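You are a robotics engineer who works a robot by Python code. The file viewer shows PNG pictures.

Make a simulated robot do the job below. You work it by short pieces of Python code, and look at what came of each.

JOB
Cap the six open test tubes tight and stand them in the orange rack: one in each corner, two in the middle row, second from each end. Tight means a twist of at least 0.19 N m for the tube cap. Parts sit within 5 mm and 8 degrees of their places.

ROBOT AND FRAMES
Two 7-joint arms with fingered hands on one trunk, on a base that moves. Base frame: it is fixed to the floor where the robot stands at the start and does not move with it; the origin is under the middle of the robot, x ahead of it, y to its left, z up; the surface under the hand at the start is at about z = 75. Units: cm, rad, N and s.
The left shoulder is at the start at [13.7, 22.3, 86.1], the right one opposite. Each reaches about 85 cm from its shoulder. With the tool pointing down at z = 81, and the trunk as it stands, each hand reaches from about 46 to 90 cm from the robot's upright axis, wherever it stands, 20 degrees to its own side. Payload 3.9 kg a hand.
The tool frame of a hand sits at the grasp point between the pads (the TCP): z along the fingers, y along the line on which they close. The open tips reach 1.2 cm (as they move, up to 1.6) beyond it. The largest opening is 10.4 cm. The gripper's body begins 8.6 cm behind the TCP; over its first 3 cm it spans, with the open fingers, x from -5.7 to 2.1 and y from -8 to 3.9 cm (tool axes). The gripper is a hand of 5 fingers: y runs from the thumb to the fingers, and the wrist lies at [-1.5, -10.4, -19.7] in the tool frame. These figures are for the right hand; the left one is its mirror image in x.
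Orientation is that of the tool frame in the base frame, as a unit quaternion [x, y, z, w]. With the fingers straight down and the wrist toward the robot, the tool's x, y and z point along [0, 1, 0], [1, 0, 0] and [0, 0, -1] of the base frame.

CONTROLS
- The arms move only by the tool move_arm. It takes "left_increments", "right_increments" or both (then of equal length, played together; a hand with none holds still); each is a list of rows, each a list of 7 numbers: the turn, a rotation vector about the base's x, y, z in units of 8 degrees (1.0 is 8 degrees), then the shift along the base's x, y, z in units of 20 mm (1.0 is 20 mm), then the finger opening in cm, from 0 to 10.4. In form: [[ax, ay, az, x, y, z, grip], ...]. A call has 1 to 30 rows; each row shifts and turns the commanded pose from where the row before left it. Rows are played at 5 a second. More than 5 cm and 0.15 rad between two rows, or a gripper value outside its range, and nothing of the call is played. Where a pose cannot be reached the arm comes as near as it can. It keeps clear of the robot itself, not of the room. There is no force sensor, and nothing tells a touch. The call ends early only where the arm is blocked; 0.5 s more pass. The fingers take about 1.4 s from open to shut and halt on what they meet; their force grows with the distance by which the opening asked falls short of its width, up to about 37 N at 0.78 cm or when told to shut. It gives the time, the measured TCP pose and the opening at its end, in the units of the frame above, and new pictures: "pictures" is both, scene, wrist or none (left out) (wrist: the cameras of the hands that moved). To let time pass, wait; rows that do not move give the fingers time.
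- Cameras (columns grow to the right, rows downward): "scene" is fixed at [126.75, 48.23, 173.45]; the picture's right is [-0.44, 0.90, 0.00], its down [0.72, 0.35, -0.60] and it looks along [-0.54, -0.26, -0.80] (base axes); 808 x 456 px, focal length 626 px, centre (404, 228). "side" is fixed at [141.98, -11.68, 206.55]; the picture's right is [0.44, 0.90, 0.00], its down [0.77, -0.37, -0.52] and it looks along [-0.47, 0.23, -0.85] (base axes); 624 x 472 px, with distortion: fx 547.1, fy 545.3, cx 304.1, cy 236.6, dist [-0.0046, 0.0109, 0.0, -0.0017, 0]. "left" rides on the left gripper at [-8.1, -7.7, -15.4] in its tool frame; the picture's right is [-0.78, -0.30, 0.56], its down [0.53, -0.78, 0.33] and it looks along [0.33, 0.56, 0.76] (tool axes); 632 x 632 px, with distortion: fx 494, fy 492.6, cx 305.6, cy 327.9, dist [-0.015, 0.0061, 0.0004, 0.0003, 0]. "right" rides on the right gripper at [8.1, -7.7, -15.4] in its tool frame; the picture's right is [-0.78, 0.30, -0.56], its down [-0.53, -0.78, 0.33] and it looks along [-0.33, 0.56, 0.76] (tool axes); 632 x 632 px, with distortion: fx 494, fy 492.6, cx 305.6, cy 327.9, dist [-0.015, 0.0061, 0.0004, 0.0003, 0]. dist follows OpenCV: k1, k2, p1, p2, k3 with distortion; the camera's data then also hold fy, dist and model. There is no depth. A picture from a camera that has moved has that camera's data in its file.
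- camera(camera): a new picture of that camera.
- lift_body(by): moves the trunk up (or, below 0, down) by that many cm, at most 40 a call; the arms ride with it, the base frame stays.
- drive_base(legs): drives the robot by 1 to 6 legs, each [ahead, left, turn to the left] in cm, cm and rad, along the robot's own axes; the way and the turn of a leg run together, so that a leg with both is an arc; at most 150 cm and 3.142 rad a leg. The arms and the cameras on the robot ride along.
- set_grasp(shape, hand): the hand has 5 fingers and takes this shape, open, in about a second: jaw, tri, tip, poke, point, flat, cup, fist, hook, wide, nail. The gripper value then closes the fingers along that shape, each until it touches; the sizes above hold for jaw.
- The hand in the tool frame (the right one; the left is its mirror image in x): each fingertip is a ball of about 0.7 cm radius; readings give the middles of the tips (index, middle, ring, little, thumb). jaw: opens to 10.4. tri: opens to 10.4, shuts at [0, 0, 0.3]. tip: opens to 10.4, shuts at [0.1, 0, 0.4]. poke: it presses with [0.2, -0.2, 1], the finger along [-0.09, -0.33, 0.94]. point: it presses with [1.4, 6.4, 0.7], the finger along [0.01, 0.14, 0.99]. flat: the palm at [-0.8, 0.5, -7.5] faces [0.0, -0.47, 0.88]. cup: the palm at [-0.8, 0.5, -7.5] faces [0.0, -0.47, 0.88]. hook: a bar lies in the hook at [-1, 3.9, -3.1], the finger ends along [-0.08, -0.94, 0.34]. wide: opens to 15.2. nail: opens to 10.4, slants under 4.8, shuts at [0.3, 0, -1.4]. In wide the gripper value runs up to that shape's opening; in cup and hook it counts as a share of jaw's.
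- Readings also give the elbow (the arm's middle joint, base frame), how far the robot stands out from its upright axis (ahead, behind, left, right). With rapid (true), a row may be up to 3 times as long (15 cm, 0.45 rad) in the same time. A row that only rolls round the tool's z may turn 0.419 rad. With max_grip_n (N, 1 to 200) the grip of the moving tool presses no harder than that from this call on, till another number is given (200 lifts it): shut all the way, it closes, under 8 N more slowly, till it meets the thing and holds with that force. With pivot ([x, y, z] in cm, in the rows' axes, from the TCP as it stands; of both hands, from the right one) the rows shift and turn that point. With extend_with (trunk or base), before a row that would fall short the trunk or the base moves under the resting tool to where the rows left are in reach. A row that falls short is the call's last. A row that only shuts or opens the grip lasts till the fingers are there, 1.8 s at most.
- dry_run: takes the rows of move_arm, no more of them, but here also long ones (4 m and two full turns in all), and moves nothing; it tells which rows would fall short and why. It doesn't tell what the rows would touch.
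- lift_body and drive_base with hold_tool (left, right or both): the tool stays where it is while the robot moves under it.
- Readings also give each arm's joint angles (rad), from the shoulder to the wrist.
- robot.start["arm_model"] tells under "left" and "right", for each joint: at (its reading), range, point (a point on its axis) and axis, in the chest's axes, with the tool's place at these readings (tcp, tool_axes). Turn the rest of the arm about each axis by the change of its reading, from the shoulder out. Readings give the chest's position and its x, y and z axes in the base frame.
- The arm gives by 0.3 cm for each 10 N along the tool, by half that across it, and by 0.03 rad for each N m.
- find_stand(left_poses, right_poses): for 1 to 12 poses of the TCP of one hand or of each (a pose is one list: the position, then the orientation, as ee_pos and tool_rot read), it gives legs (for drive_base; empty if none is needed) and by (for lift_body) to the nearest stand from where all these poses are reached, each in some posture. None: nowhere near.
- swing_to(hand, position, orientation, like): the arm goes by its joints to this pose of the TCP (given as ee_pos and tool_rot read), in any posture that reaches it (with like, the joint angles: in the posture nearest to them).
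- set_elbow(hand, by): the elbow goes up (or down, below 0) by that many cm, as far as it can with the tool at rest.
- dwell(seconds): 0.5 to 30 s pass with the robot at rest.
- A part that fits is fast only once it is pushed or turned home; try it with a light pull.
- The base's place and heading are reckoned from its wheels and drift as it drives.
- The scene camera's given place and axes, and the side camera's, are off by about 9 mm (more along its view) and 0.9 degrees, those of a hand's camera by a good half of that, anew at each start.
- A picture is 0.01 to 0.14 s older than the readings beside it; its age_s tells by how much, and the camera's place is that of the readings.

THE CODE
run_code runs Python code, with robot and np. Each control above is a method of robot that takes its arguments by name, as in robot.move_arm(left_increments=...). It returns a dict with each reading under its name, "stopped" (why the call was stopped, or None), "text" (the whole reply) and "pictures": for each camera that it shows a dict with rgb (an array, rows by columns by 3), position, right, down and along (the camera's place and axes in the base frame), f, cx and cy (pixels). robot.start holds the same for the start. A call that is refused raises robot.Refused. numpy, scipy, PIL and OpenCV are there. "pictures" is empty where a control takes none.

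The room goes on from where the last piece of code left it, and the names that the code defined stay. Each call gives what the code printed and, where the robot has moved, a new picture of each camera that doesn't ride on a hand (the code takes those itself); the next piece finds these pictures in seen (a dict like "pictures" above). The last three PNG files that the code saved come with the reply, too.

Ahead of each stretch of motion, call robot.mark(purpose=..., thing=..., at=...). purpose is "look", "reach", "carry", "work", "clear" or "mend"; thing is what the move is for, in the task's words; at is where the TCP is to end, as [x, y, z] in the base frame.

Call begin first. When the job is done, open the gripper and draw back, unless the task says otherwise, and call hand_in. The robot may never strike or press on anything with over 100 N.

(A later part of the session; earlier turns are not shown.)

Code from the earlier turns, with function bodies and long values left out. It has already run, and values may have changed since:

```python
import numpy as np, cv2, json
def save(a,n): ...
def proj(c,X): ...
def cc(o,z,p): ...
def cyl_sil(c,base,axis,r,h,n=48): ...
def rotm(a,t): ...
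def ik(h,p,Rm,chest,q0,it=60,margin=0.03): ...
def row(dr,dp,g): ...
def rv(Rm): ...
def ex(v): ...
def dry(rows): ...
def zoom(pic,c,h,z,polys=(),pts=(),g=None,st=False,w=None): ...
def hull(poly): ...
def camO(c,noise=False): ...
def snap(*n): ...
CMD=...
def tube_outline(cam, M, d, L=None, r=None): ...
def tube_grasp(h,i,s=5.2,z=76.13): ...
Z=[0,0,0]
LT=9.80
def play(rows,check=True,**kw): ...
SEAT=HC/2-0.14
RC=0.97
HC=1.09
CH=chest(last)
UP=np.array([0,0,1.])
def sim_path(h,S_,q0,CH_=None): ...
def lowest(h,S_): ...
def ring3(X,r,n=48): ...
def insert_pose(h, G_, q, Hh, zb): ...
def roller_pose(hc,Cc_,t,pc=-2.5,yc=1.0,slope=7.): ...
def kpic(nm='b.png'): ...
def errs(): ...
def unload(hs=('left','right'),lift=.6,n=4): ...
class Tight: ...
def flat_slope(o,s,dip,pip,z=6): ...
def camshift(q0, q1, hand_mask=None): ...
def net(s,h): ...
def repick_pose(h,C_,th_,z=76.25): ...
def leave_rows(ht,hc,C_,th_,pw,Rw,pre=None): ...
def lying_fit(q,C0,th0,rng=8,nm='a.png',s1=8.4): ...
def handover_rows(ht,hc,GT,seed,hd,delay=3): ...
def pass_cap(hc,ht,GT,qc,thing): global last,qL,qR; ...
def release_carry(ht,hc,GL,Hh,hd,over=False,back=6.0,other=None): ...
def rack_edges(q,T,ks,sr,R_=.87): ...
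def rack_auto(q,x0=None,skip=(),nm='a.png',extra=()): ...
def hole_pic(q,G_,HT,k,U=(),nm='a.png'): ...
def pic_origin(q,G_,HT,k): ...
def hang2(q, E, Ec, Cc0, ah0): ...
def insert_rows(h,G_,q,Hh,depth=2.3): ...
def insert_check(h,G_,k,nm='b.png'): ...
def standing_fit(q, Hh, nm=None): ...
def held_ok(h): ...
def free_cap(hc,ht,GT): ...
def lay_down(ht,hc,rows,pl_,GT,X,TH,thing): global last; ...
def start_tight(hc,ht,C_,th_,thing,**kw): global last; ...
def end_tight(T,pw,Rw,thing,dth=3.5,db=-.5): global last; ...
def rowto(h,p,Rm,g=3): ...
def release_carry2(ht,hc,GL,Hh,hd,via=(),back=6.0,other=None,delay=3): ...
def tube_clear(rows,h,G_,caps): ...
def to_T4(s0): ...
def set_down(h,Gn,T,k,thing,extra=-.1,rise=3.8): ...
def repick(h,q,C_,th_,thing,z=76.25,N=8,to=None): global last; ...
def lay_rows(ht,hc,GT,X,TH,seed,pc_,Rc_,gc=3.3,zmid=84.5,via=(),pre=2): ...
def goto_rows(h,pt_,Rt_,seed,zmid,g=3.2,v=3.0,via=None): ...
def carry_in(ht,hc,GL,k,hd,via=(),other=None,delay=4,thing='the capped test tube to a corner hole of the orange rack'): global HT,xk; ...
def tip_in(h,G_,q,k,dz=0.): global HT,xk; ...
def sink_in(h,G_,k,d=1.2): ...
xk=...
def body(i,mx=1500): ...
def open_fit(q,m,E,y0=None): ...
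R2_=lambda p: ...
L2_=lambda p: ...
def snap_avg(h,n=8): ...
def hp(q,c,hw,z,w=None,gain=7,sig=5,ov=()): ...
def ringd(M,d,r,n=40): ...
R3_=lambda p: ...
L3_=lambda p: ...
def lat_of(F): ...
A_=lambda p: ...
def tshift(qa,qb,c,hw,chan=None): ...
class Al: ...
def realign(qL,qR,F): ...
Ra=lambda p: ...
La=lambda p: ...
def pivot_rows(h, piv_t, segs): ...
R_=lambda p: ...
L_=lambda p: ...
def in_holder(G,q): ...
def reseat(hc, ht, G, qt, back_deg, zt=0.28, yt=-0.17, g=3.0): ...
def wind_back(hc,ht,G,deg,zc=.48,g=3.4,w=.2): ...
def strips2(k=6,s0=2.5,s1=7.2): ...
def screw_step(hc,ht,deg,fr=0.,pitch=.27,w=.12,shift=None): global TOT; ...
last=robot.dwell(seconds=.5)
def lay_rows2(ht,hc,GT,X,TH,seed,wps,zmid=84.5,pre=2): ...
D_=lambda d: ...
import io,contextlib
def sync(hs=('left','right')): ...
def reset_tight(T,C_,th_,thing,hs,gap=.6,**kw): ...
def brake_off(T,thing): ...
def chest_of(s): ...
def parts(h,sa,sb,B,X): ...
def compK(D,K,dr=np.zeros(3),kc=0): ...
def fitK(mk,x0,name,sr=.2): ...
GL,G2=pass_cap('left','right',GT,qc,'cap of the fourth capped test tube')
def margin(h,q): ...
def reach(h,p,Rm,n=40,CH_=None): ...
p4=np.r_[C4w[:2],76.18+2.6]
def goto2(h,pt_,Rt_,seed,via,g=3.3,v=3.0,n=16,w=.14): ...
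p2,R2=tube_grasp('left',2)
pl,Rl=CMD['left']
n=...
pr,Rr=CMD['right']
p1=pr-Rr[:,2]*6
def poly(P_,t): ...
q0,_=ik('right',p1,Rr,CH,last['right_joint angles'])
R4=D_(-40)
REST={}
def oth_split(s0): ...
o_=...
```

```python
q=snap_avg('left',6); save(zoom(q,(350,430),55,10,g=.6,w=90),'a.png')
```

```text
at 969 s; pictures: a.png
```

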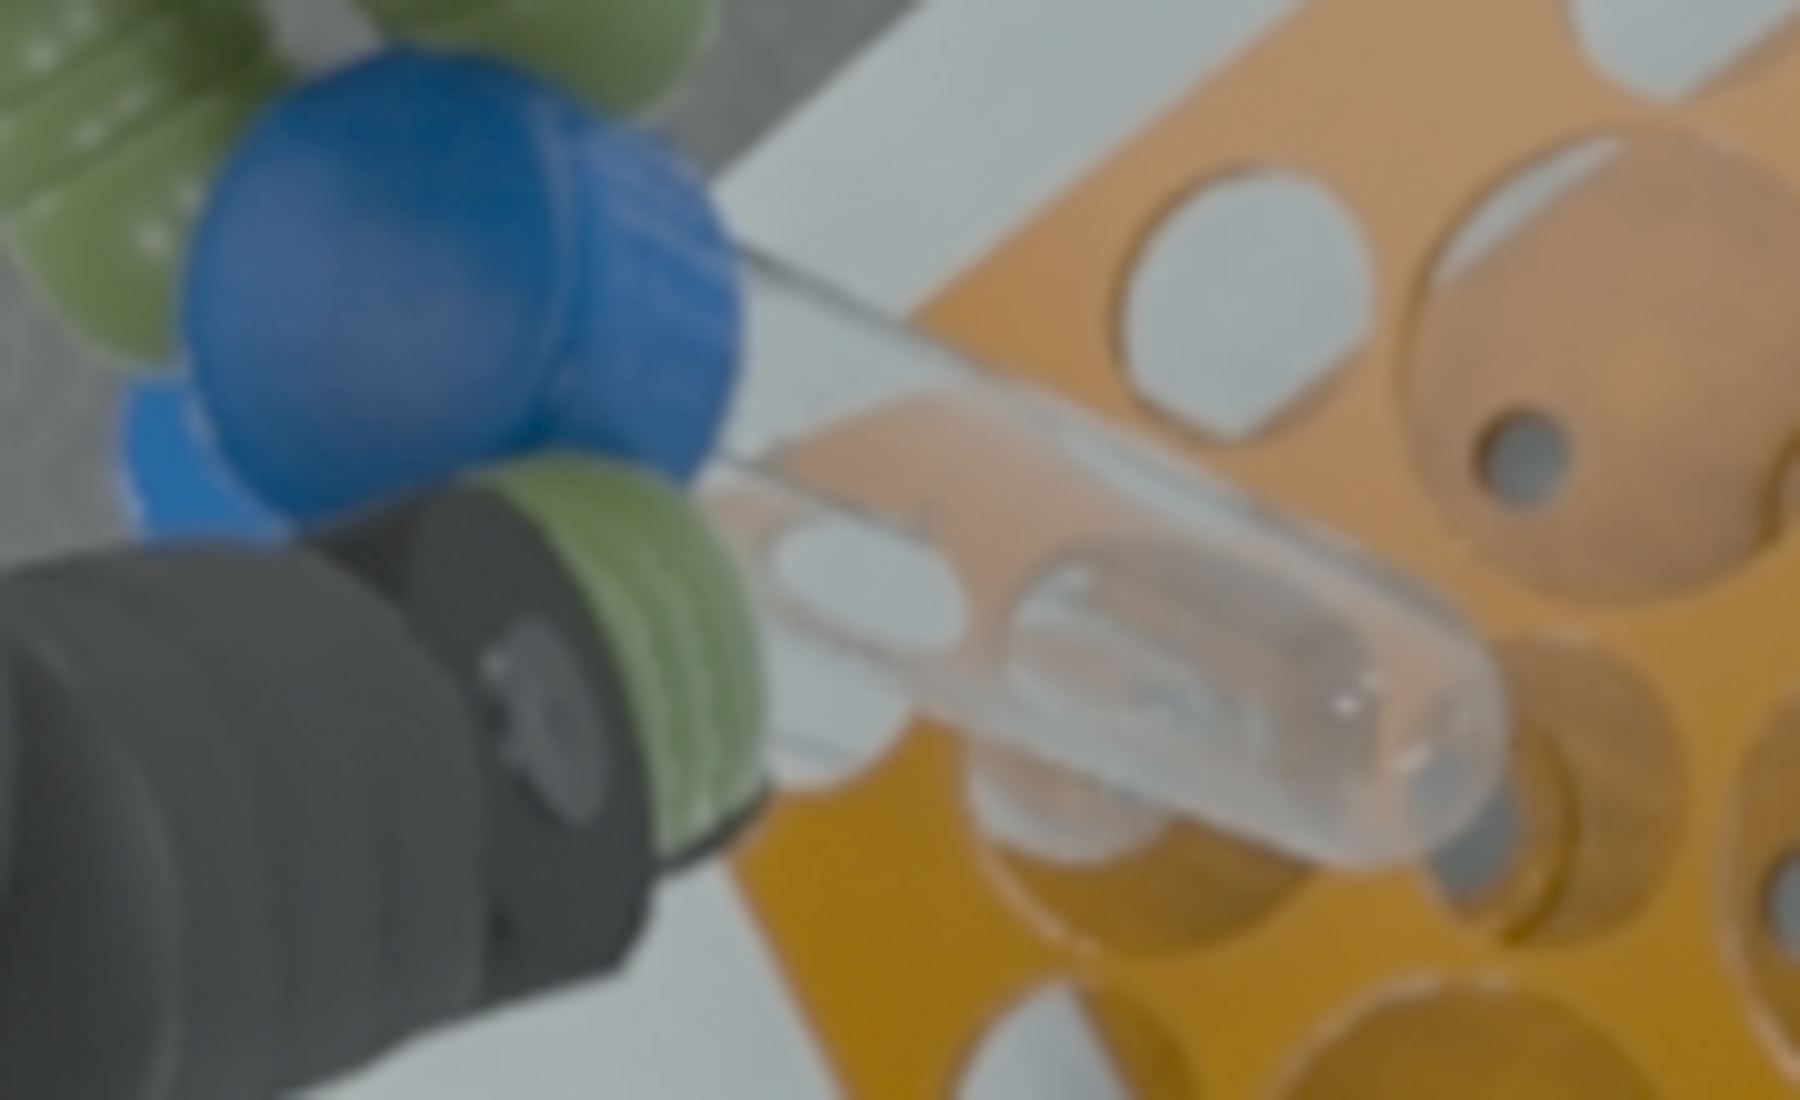

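```python
P_=lambda p:cc((260,375),10,p)
Ec=[P_(p) for p in[(180,330),(190,240),(232,140),(300,75),(400,45),(660,132),(715,195),(742,290),(735,400),(695,478),(215,448),(270,505)]]
E=[P_(p) for p in[(760,245),(900,318),(1100,415),(1300,520),(1430,590),(1490,655),(1510,730),(1488,805),(1430,855),(1350,868),(1200,818),(940,718)]]
G=hang2(q,E,Ec,np.array([-.01,.27,.45]),GL['ah']); HT,xk,U=rack_auto(q,xk); print('bottom - hole',np.round(G['B']-HT((4,1)),2)); hole_pic(q,G,HT,(4,1))
```

```text
cap in hand [-0.03  0.31  0.48] axis [ 0.   -0.02  1.  ] bottom [82.9  31.67 81.11] rms 0.51
rack [ 0.38 -0.06 -0.04  0.01  0.85] n 438 median px 0.50
bottom - hole [0.09 0.1  1.42]
at 969 s; pictures: a.png
```

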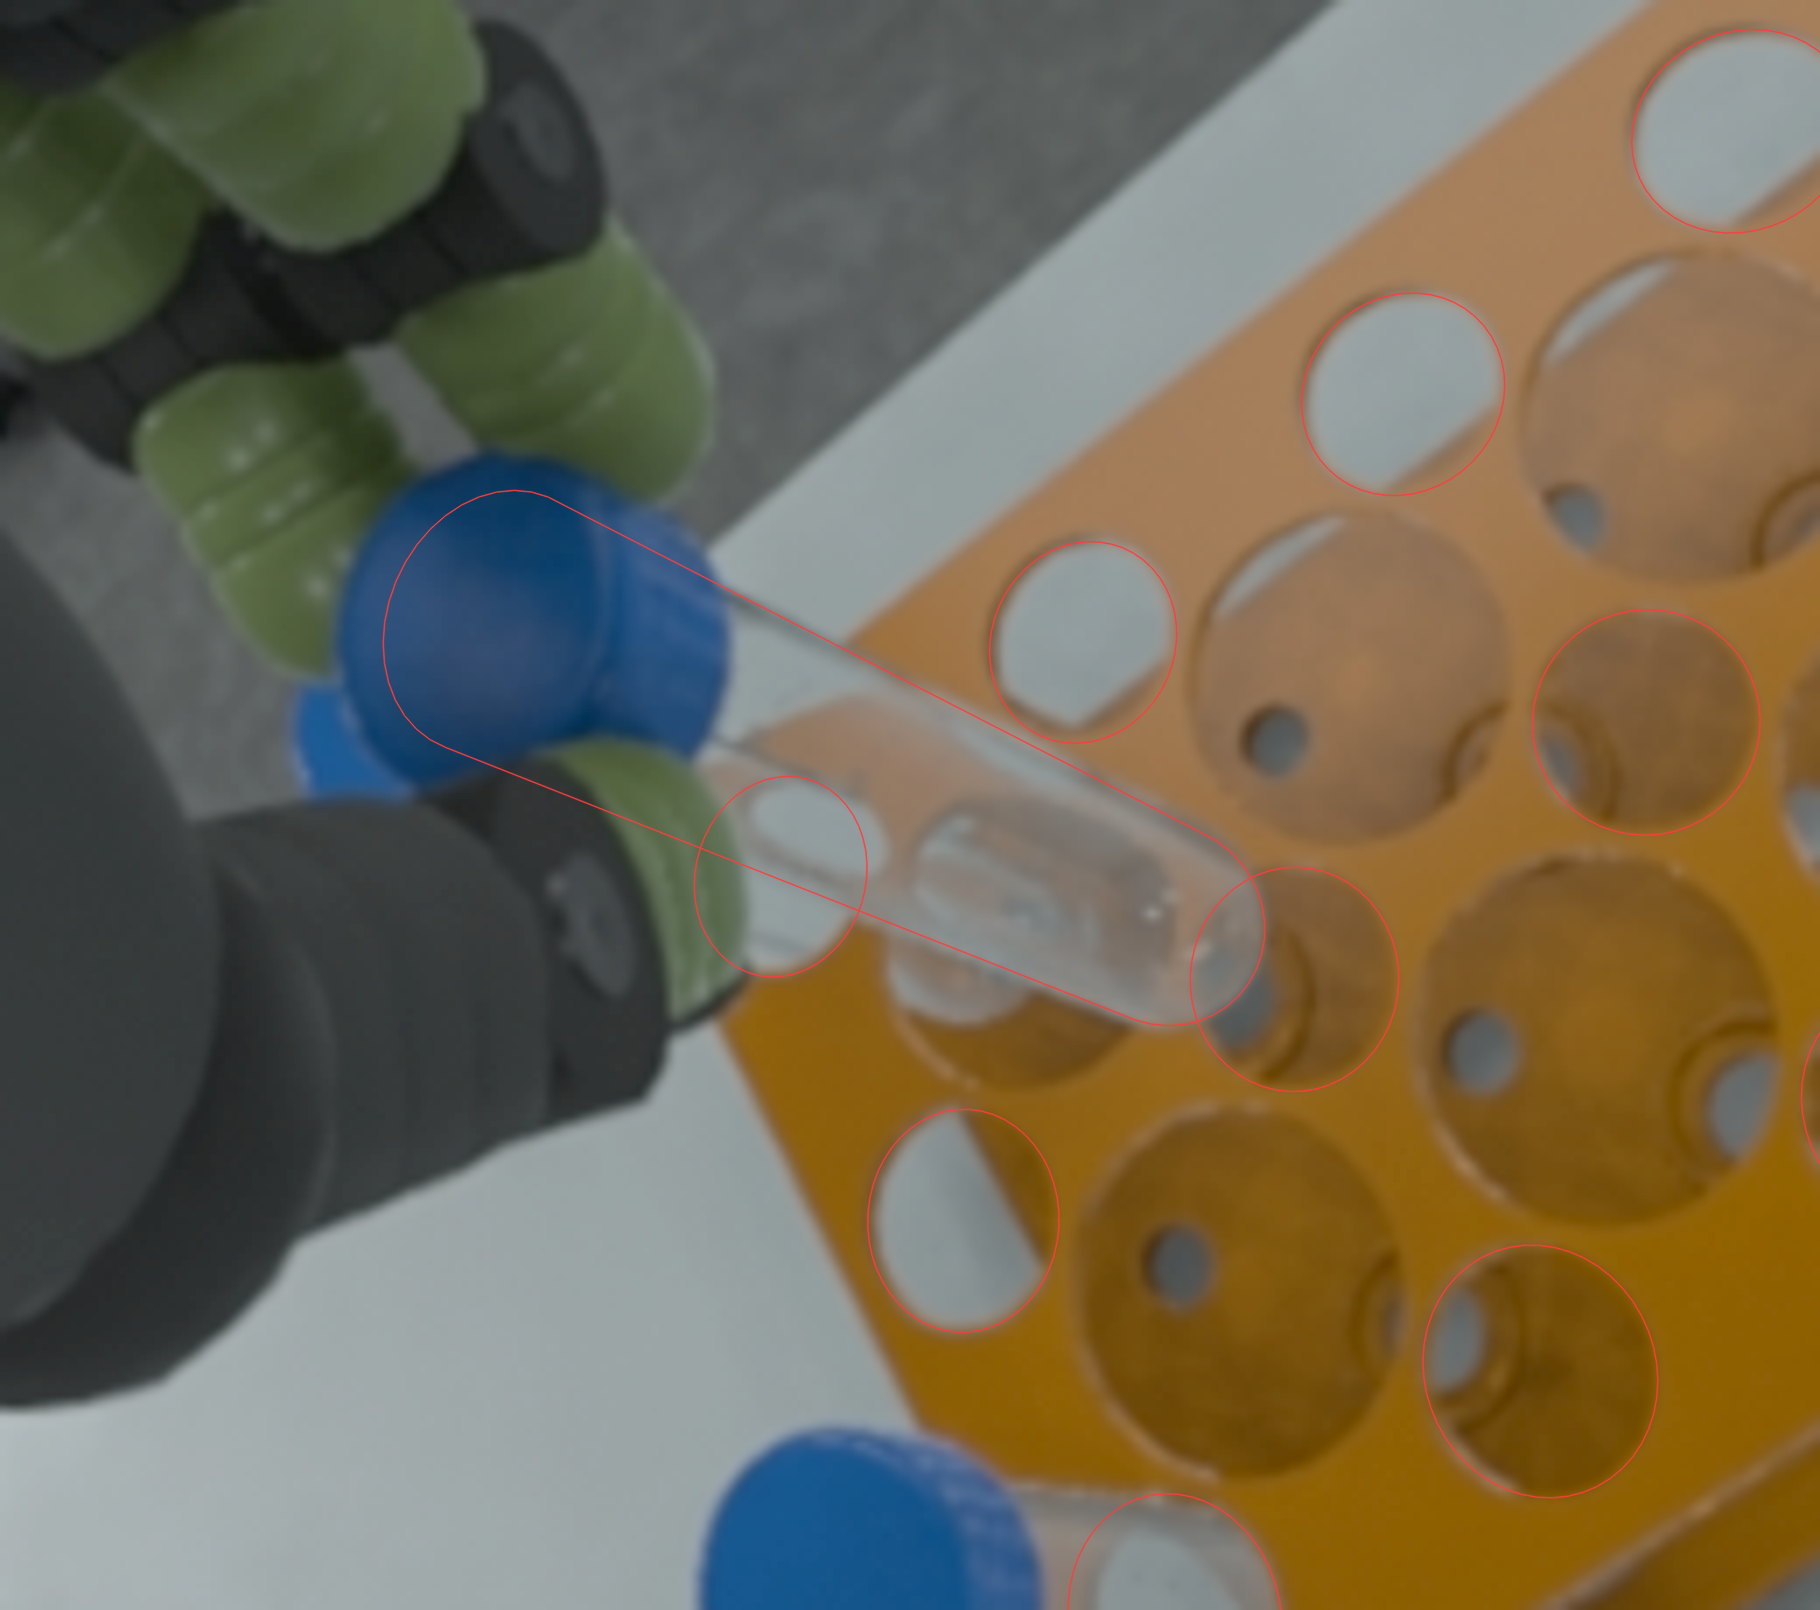

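```python
def tip_in2(h,G_,q,k,dz=0.):
    global HT,xk
    t1,R1=insert_pose(h,G_,q,HT(k),HT(k)[2]+dz); pl,Rl=CMD[h]; v=rv(R1@Rl.T); d=t1-pl
    play({h:[row(v*f,d*[f,f,g],0) for f,g in((.45,.25),(.4,.35),(.15,.28),(0,.12))]},free=False)
    q=snap(h); HT,xk,U=rack_auto(q,xk); p,Rm=q['tool']; G=dict(G_); G['C']=p+Rm@G_['Cc']; G['a']=-Rm@G_['ah']; G['B']=p+Rm@G_['Bh']
    print('bottom - hole',np.round(G['B']-HT(k),2),'axis',G['a']); cam=camO(q)
    save(zoom(q,proj(cam,HT(k))[0]-[25,10],50,10,[proj(cam,ring3(HT((i,j)),.87)) for i in range(6) for j in range(3)]+[tube_outline(cam,G['C']+G['a']*SEAT,G['a'],L=LT)[0]],g=.6,w=75),'a.png'); return q,G
q,G=tip_in2('left',G,q,(4,1))
```

```text
left err [-0.    0.19 -0.08] [0.   0.01 0.  ]
rack [ 0.41 -0.04 -0.11  0.01  0.85] n 426 median px 0.55
bottom - hole [-0.16  0.09 -0.08] axis [ 0. -0.  1.]
at 970 s; pictures: scene, side, a.png
```

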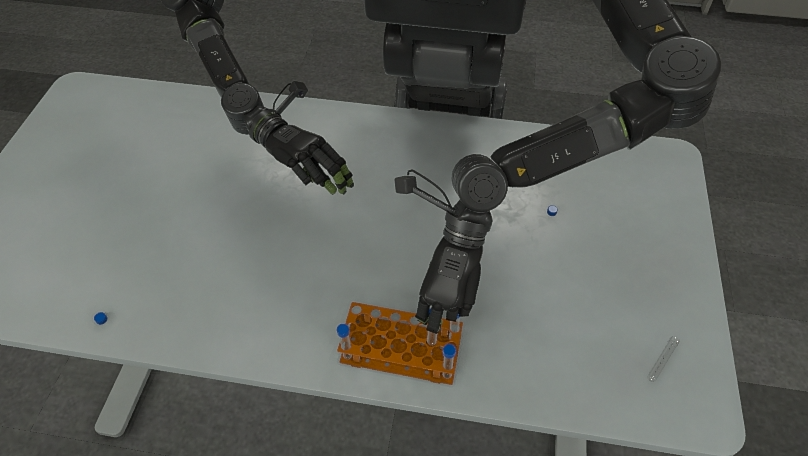

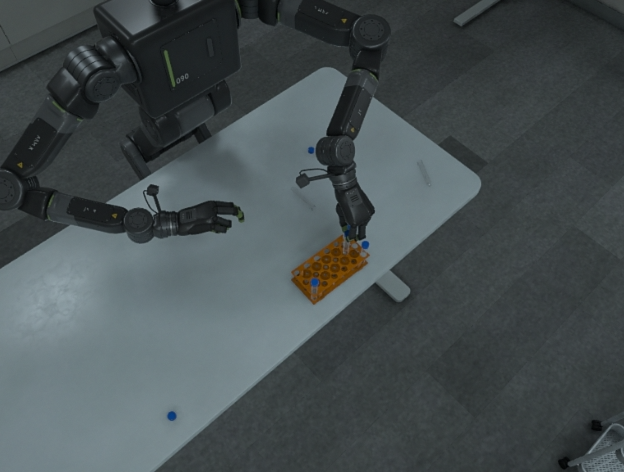

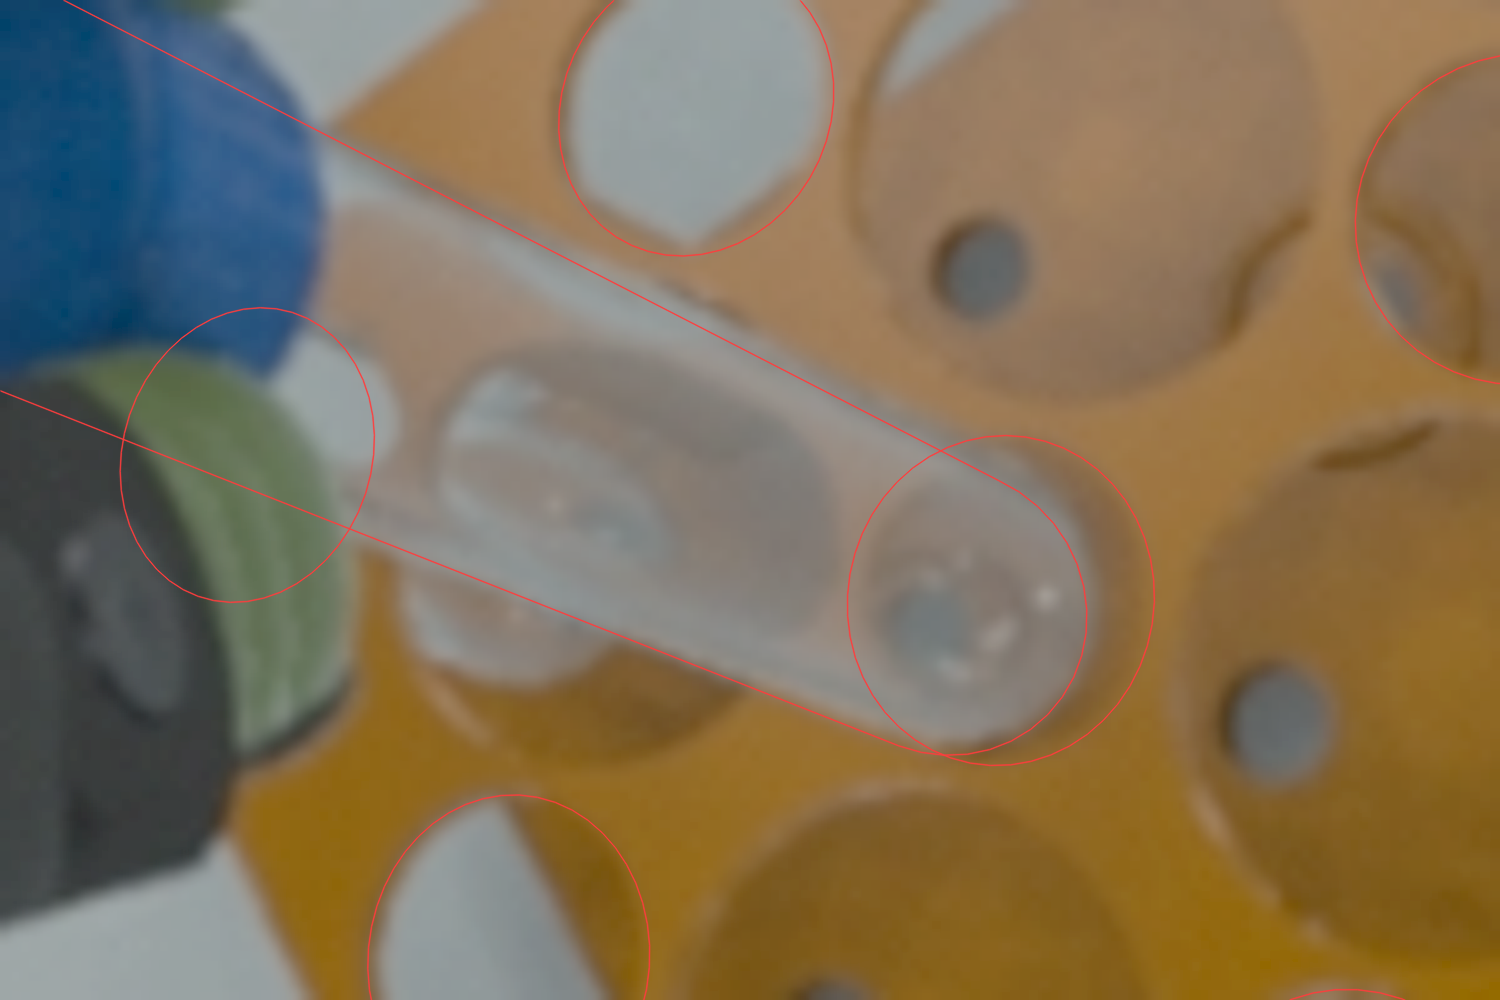

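```python
c_=proj(camO(q),HT((4,1)))[0]-[25,10]; o_=(round(c_[0])-75,round(c_[1])-50); P2_=lambda p:cc(o_,10,p)
E=[P2_(p) for p in[(350,135),(560,235),(850,375),(1020,458),(1080,520),(1104,600),(1075,690),(1020,735),(940,748),(800,700),(600,628),(400,552)]]
Ec2=Ec[:5]+Ec[10:]+[P2_(p) for p in[(250,35),(305,105),(328,210),(312,300)]]
G=hang2(q,E,Ec2,G['Cc'],G['ah']); print('bottom - hole',np.round(G['B']-HT((4,1)),2))
cam=camO(q); save(zoom(q,c_-[20,10],60,8,[proj(cam,ring3(HT((4,1)),.87)),tube_outline(cam,G['C']+G['a']*SEAT,G['a'],L=LT)[0],hull(cyl_sil(cam,G['C']-G['a']*HC/2,G['a'],RC,HC))],E+Ec2,g=.6,w=100),'a.png')
```

```text
cap in hand [-0.03  0.31  0.49] axis [0.   0.01 1.  ] bottom [82.71 31.57 79.53] rms 0.55
bottom - hole [-0.12 -0.02 -0.09]
at 970 s; pictures: a.png
```

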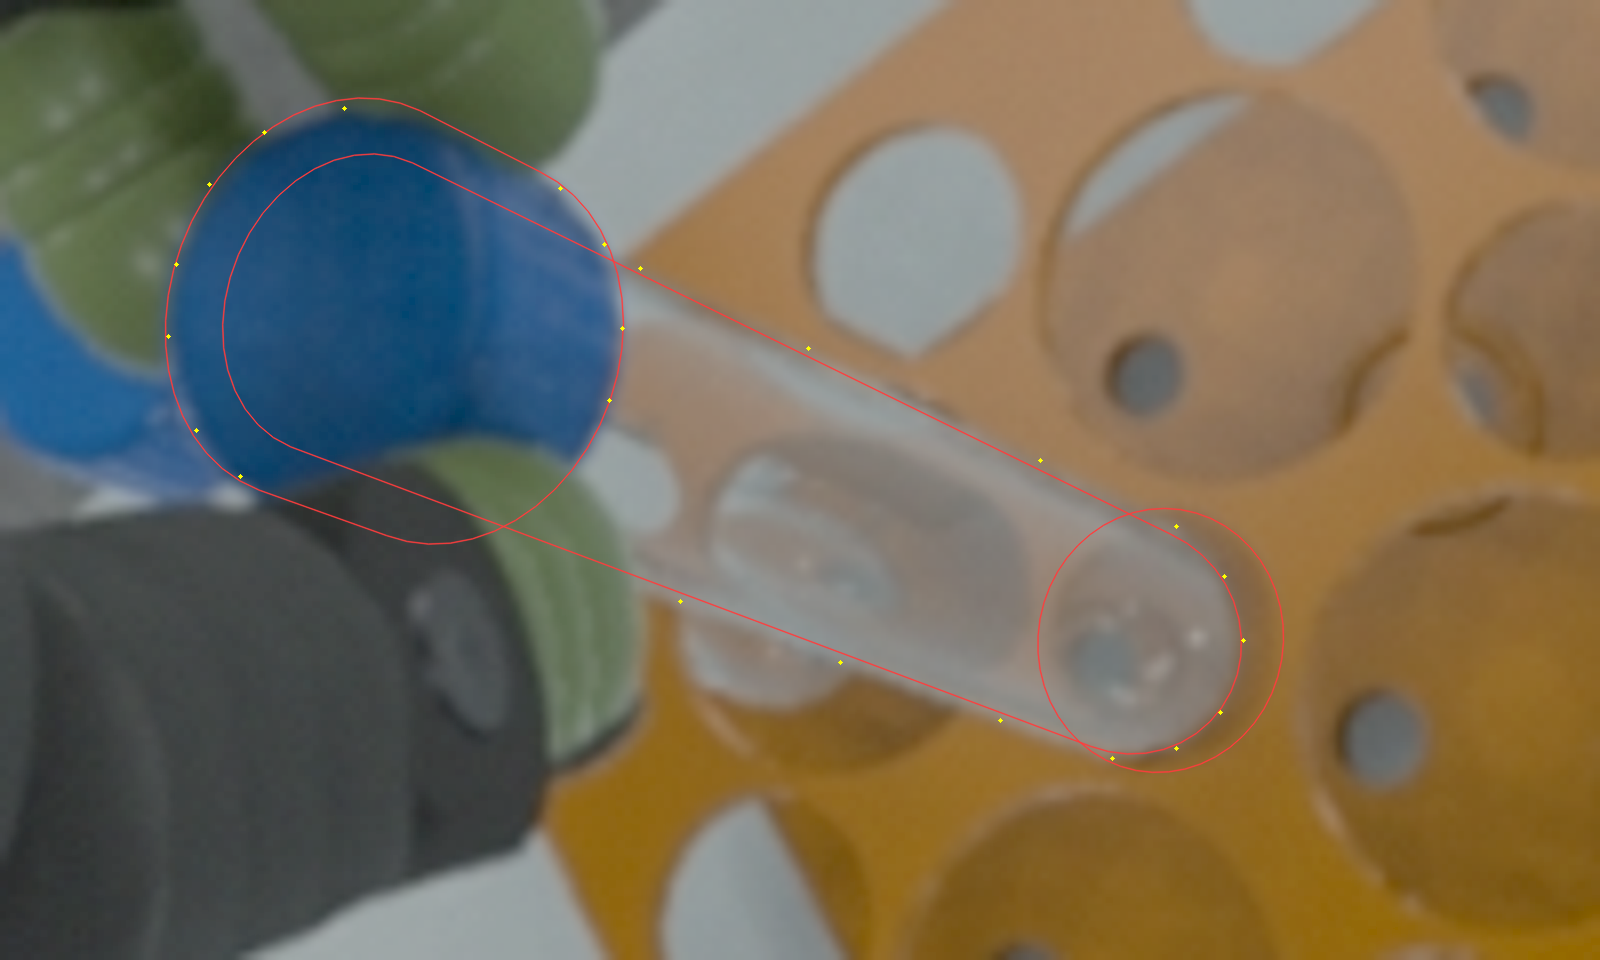

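```python
ok,Gn,HT2=sink_in('left',G,(4,1)); print(ok)
```

```text
left err [-0.24  0.04  0.04] [0.   0.01 0.  ]
   left w 0.96 I [-1.0, 1.33, 0.37] M [0.86, 1.26, 0.29] T [0.0, -1.31, 0.27]
rack [ 0.33 -0.04 -0.08  0.01  0.85] n 454 median px 0.51
axis at the plate - hole [-0.04 -0.03  0.  ] axis [-0.    0.01  1.  ] bottom above floor 3.03
z error 0.02
True
at 971 s; pictures: scene, side, b.png
```

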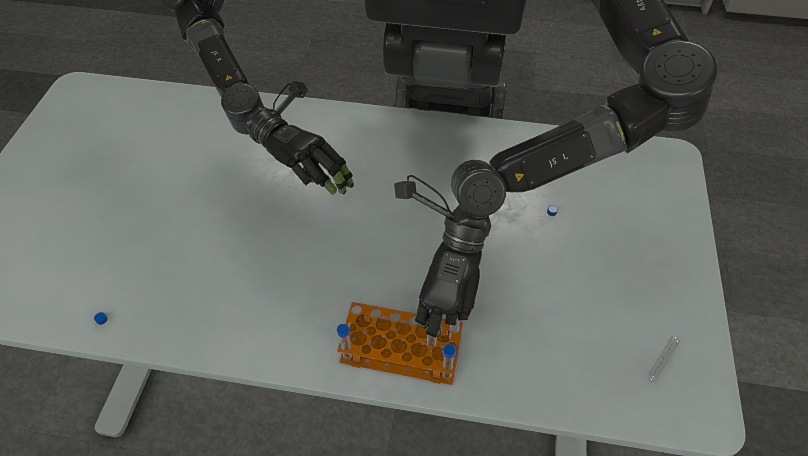

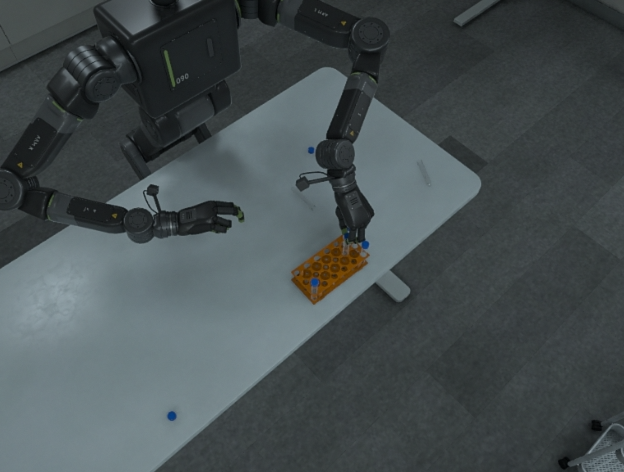

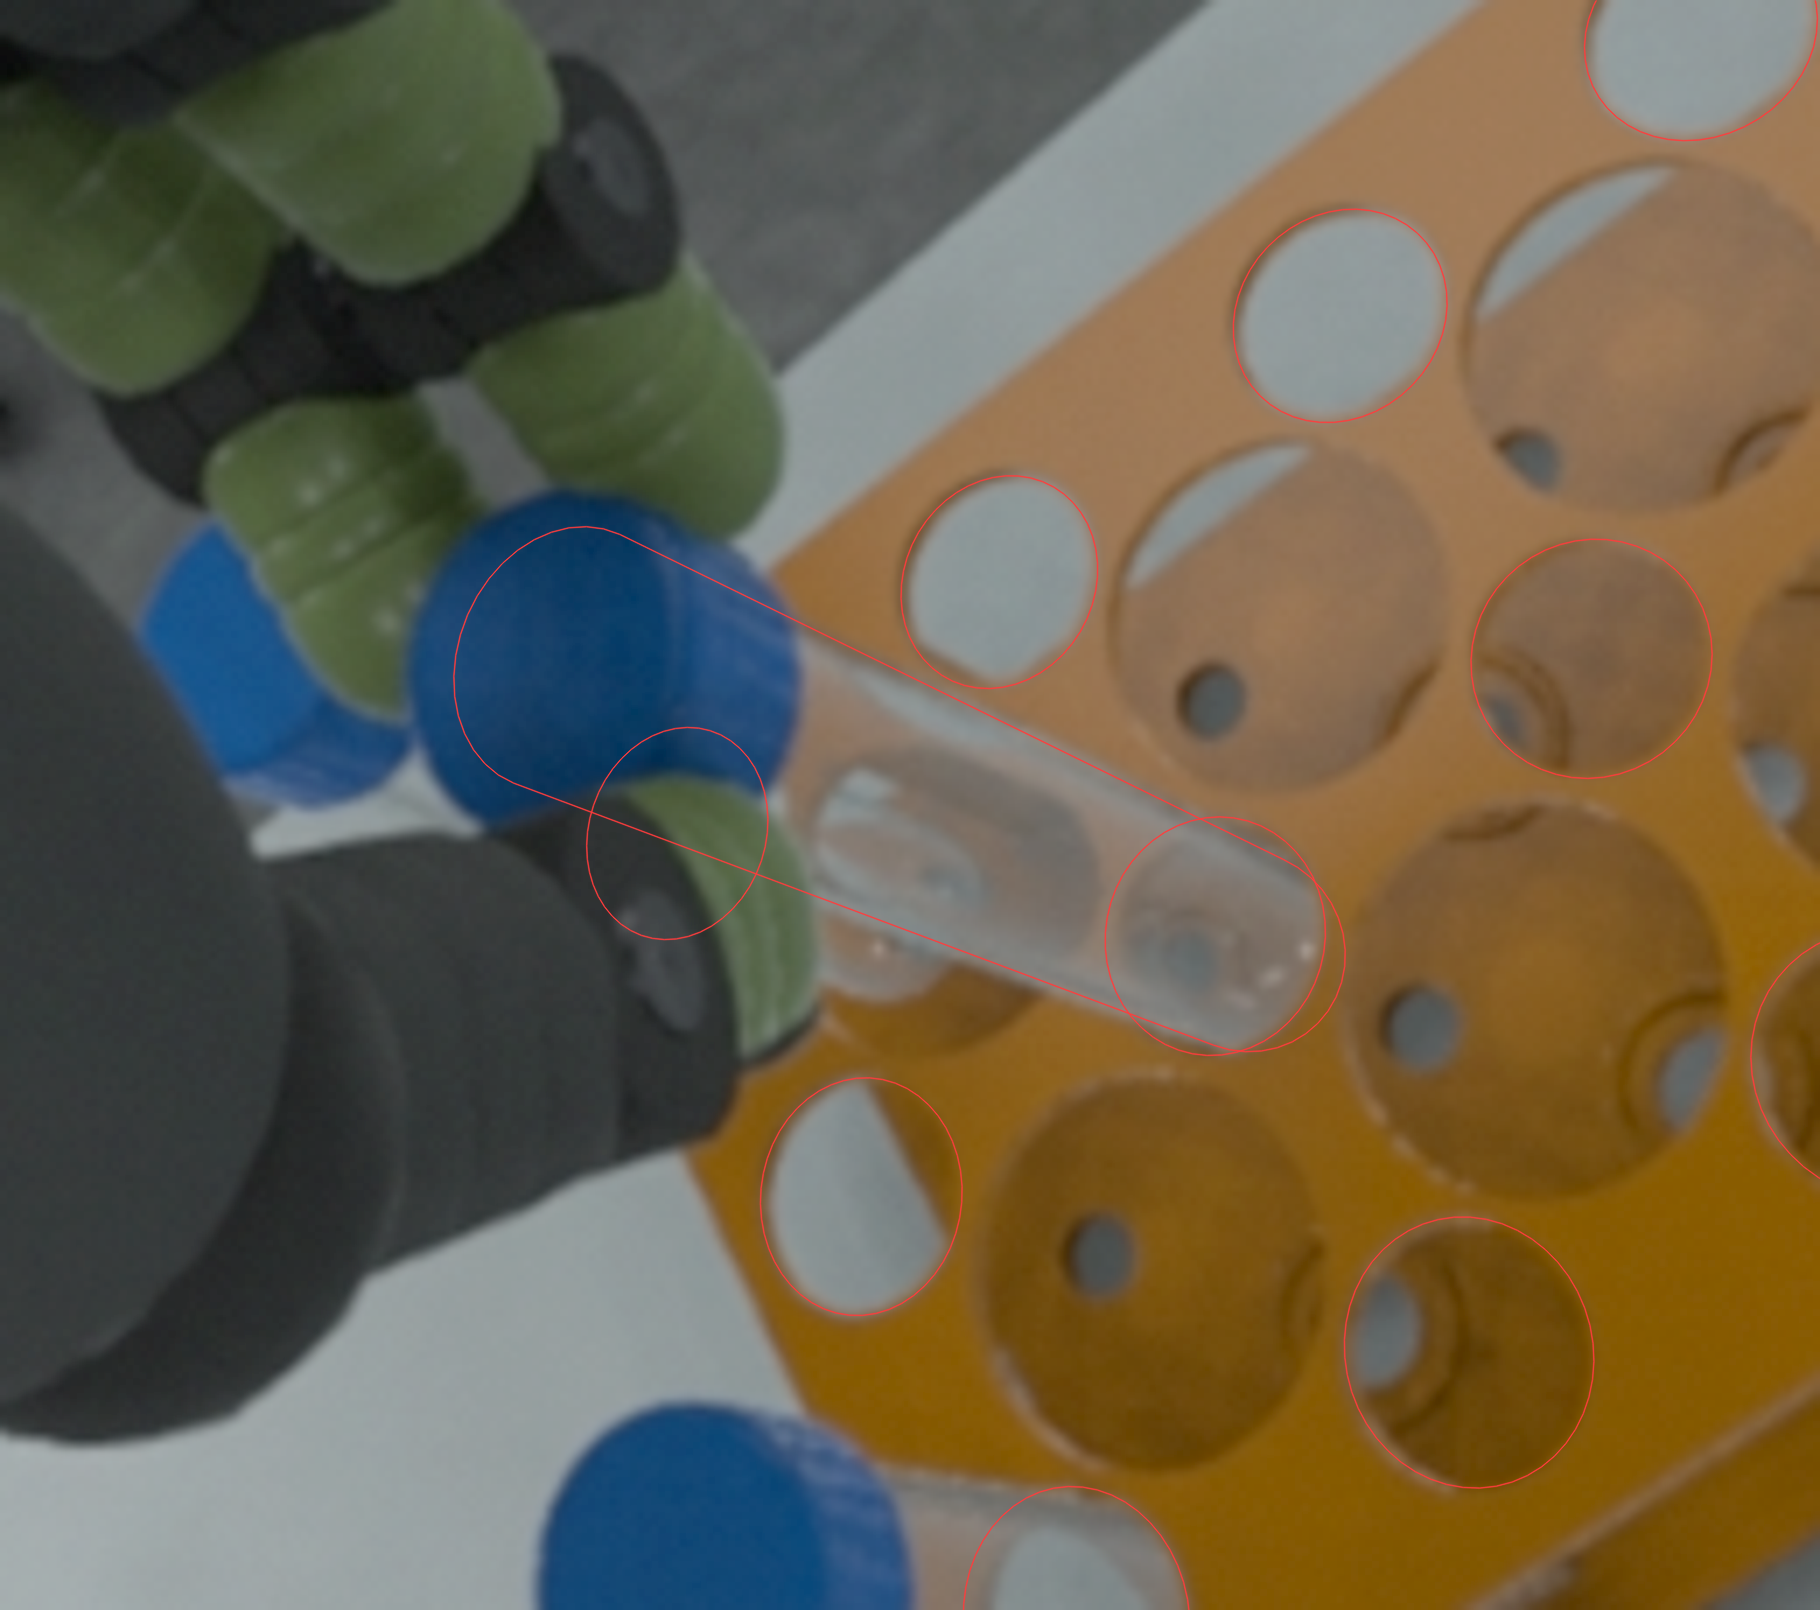

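```python
set_down('left',Gn,HT2,(4,1),'let go of the fourth test tube in the rack',rise=4.2)
q=snap('left'); HT,xk,U=rack_auto(q,xk); S41=standing_fit(q,HT((4,1))); hole_pic(q,S41,HT,(4,1))
```

```text
left err [-0.09 -0.02  0.04] [-0.  0.  0.]
   left w 0.95 I [-0.81, 1.27, 0.44] M [0.92, 1.29, 0.48] T [0.0, -1.31, 0.27]
   left err [-0.1  -0.04  0.03] [-0. -0.  0.]
   left err [-0.26  0.09 -0.13] [-0. -0.  0.]
rack [ 0.38 -0.04 -0.06  0.01  0.85] n 438 median px 0.56
cap [82.7  31.64 84.88] tilt 1.1 cap - hole [-0.1   0.05  5.2 ] cost 2.0/70
at 975 s; pictures: scene, side, a.png
```

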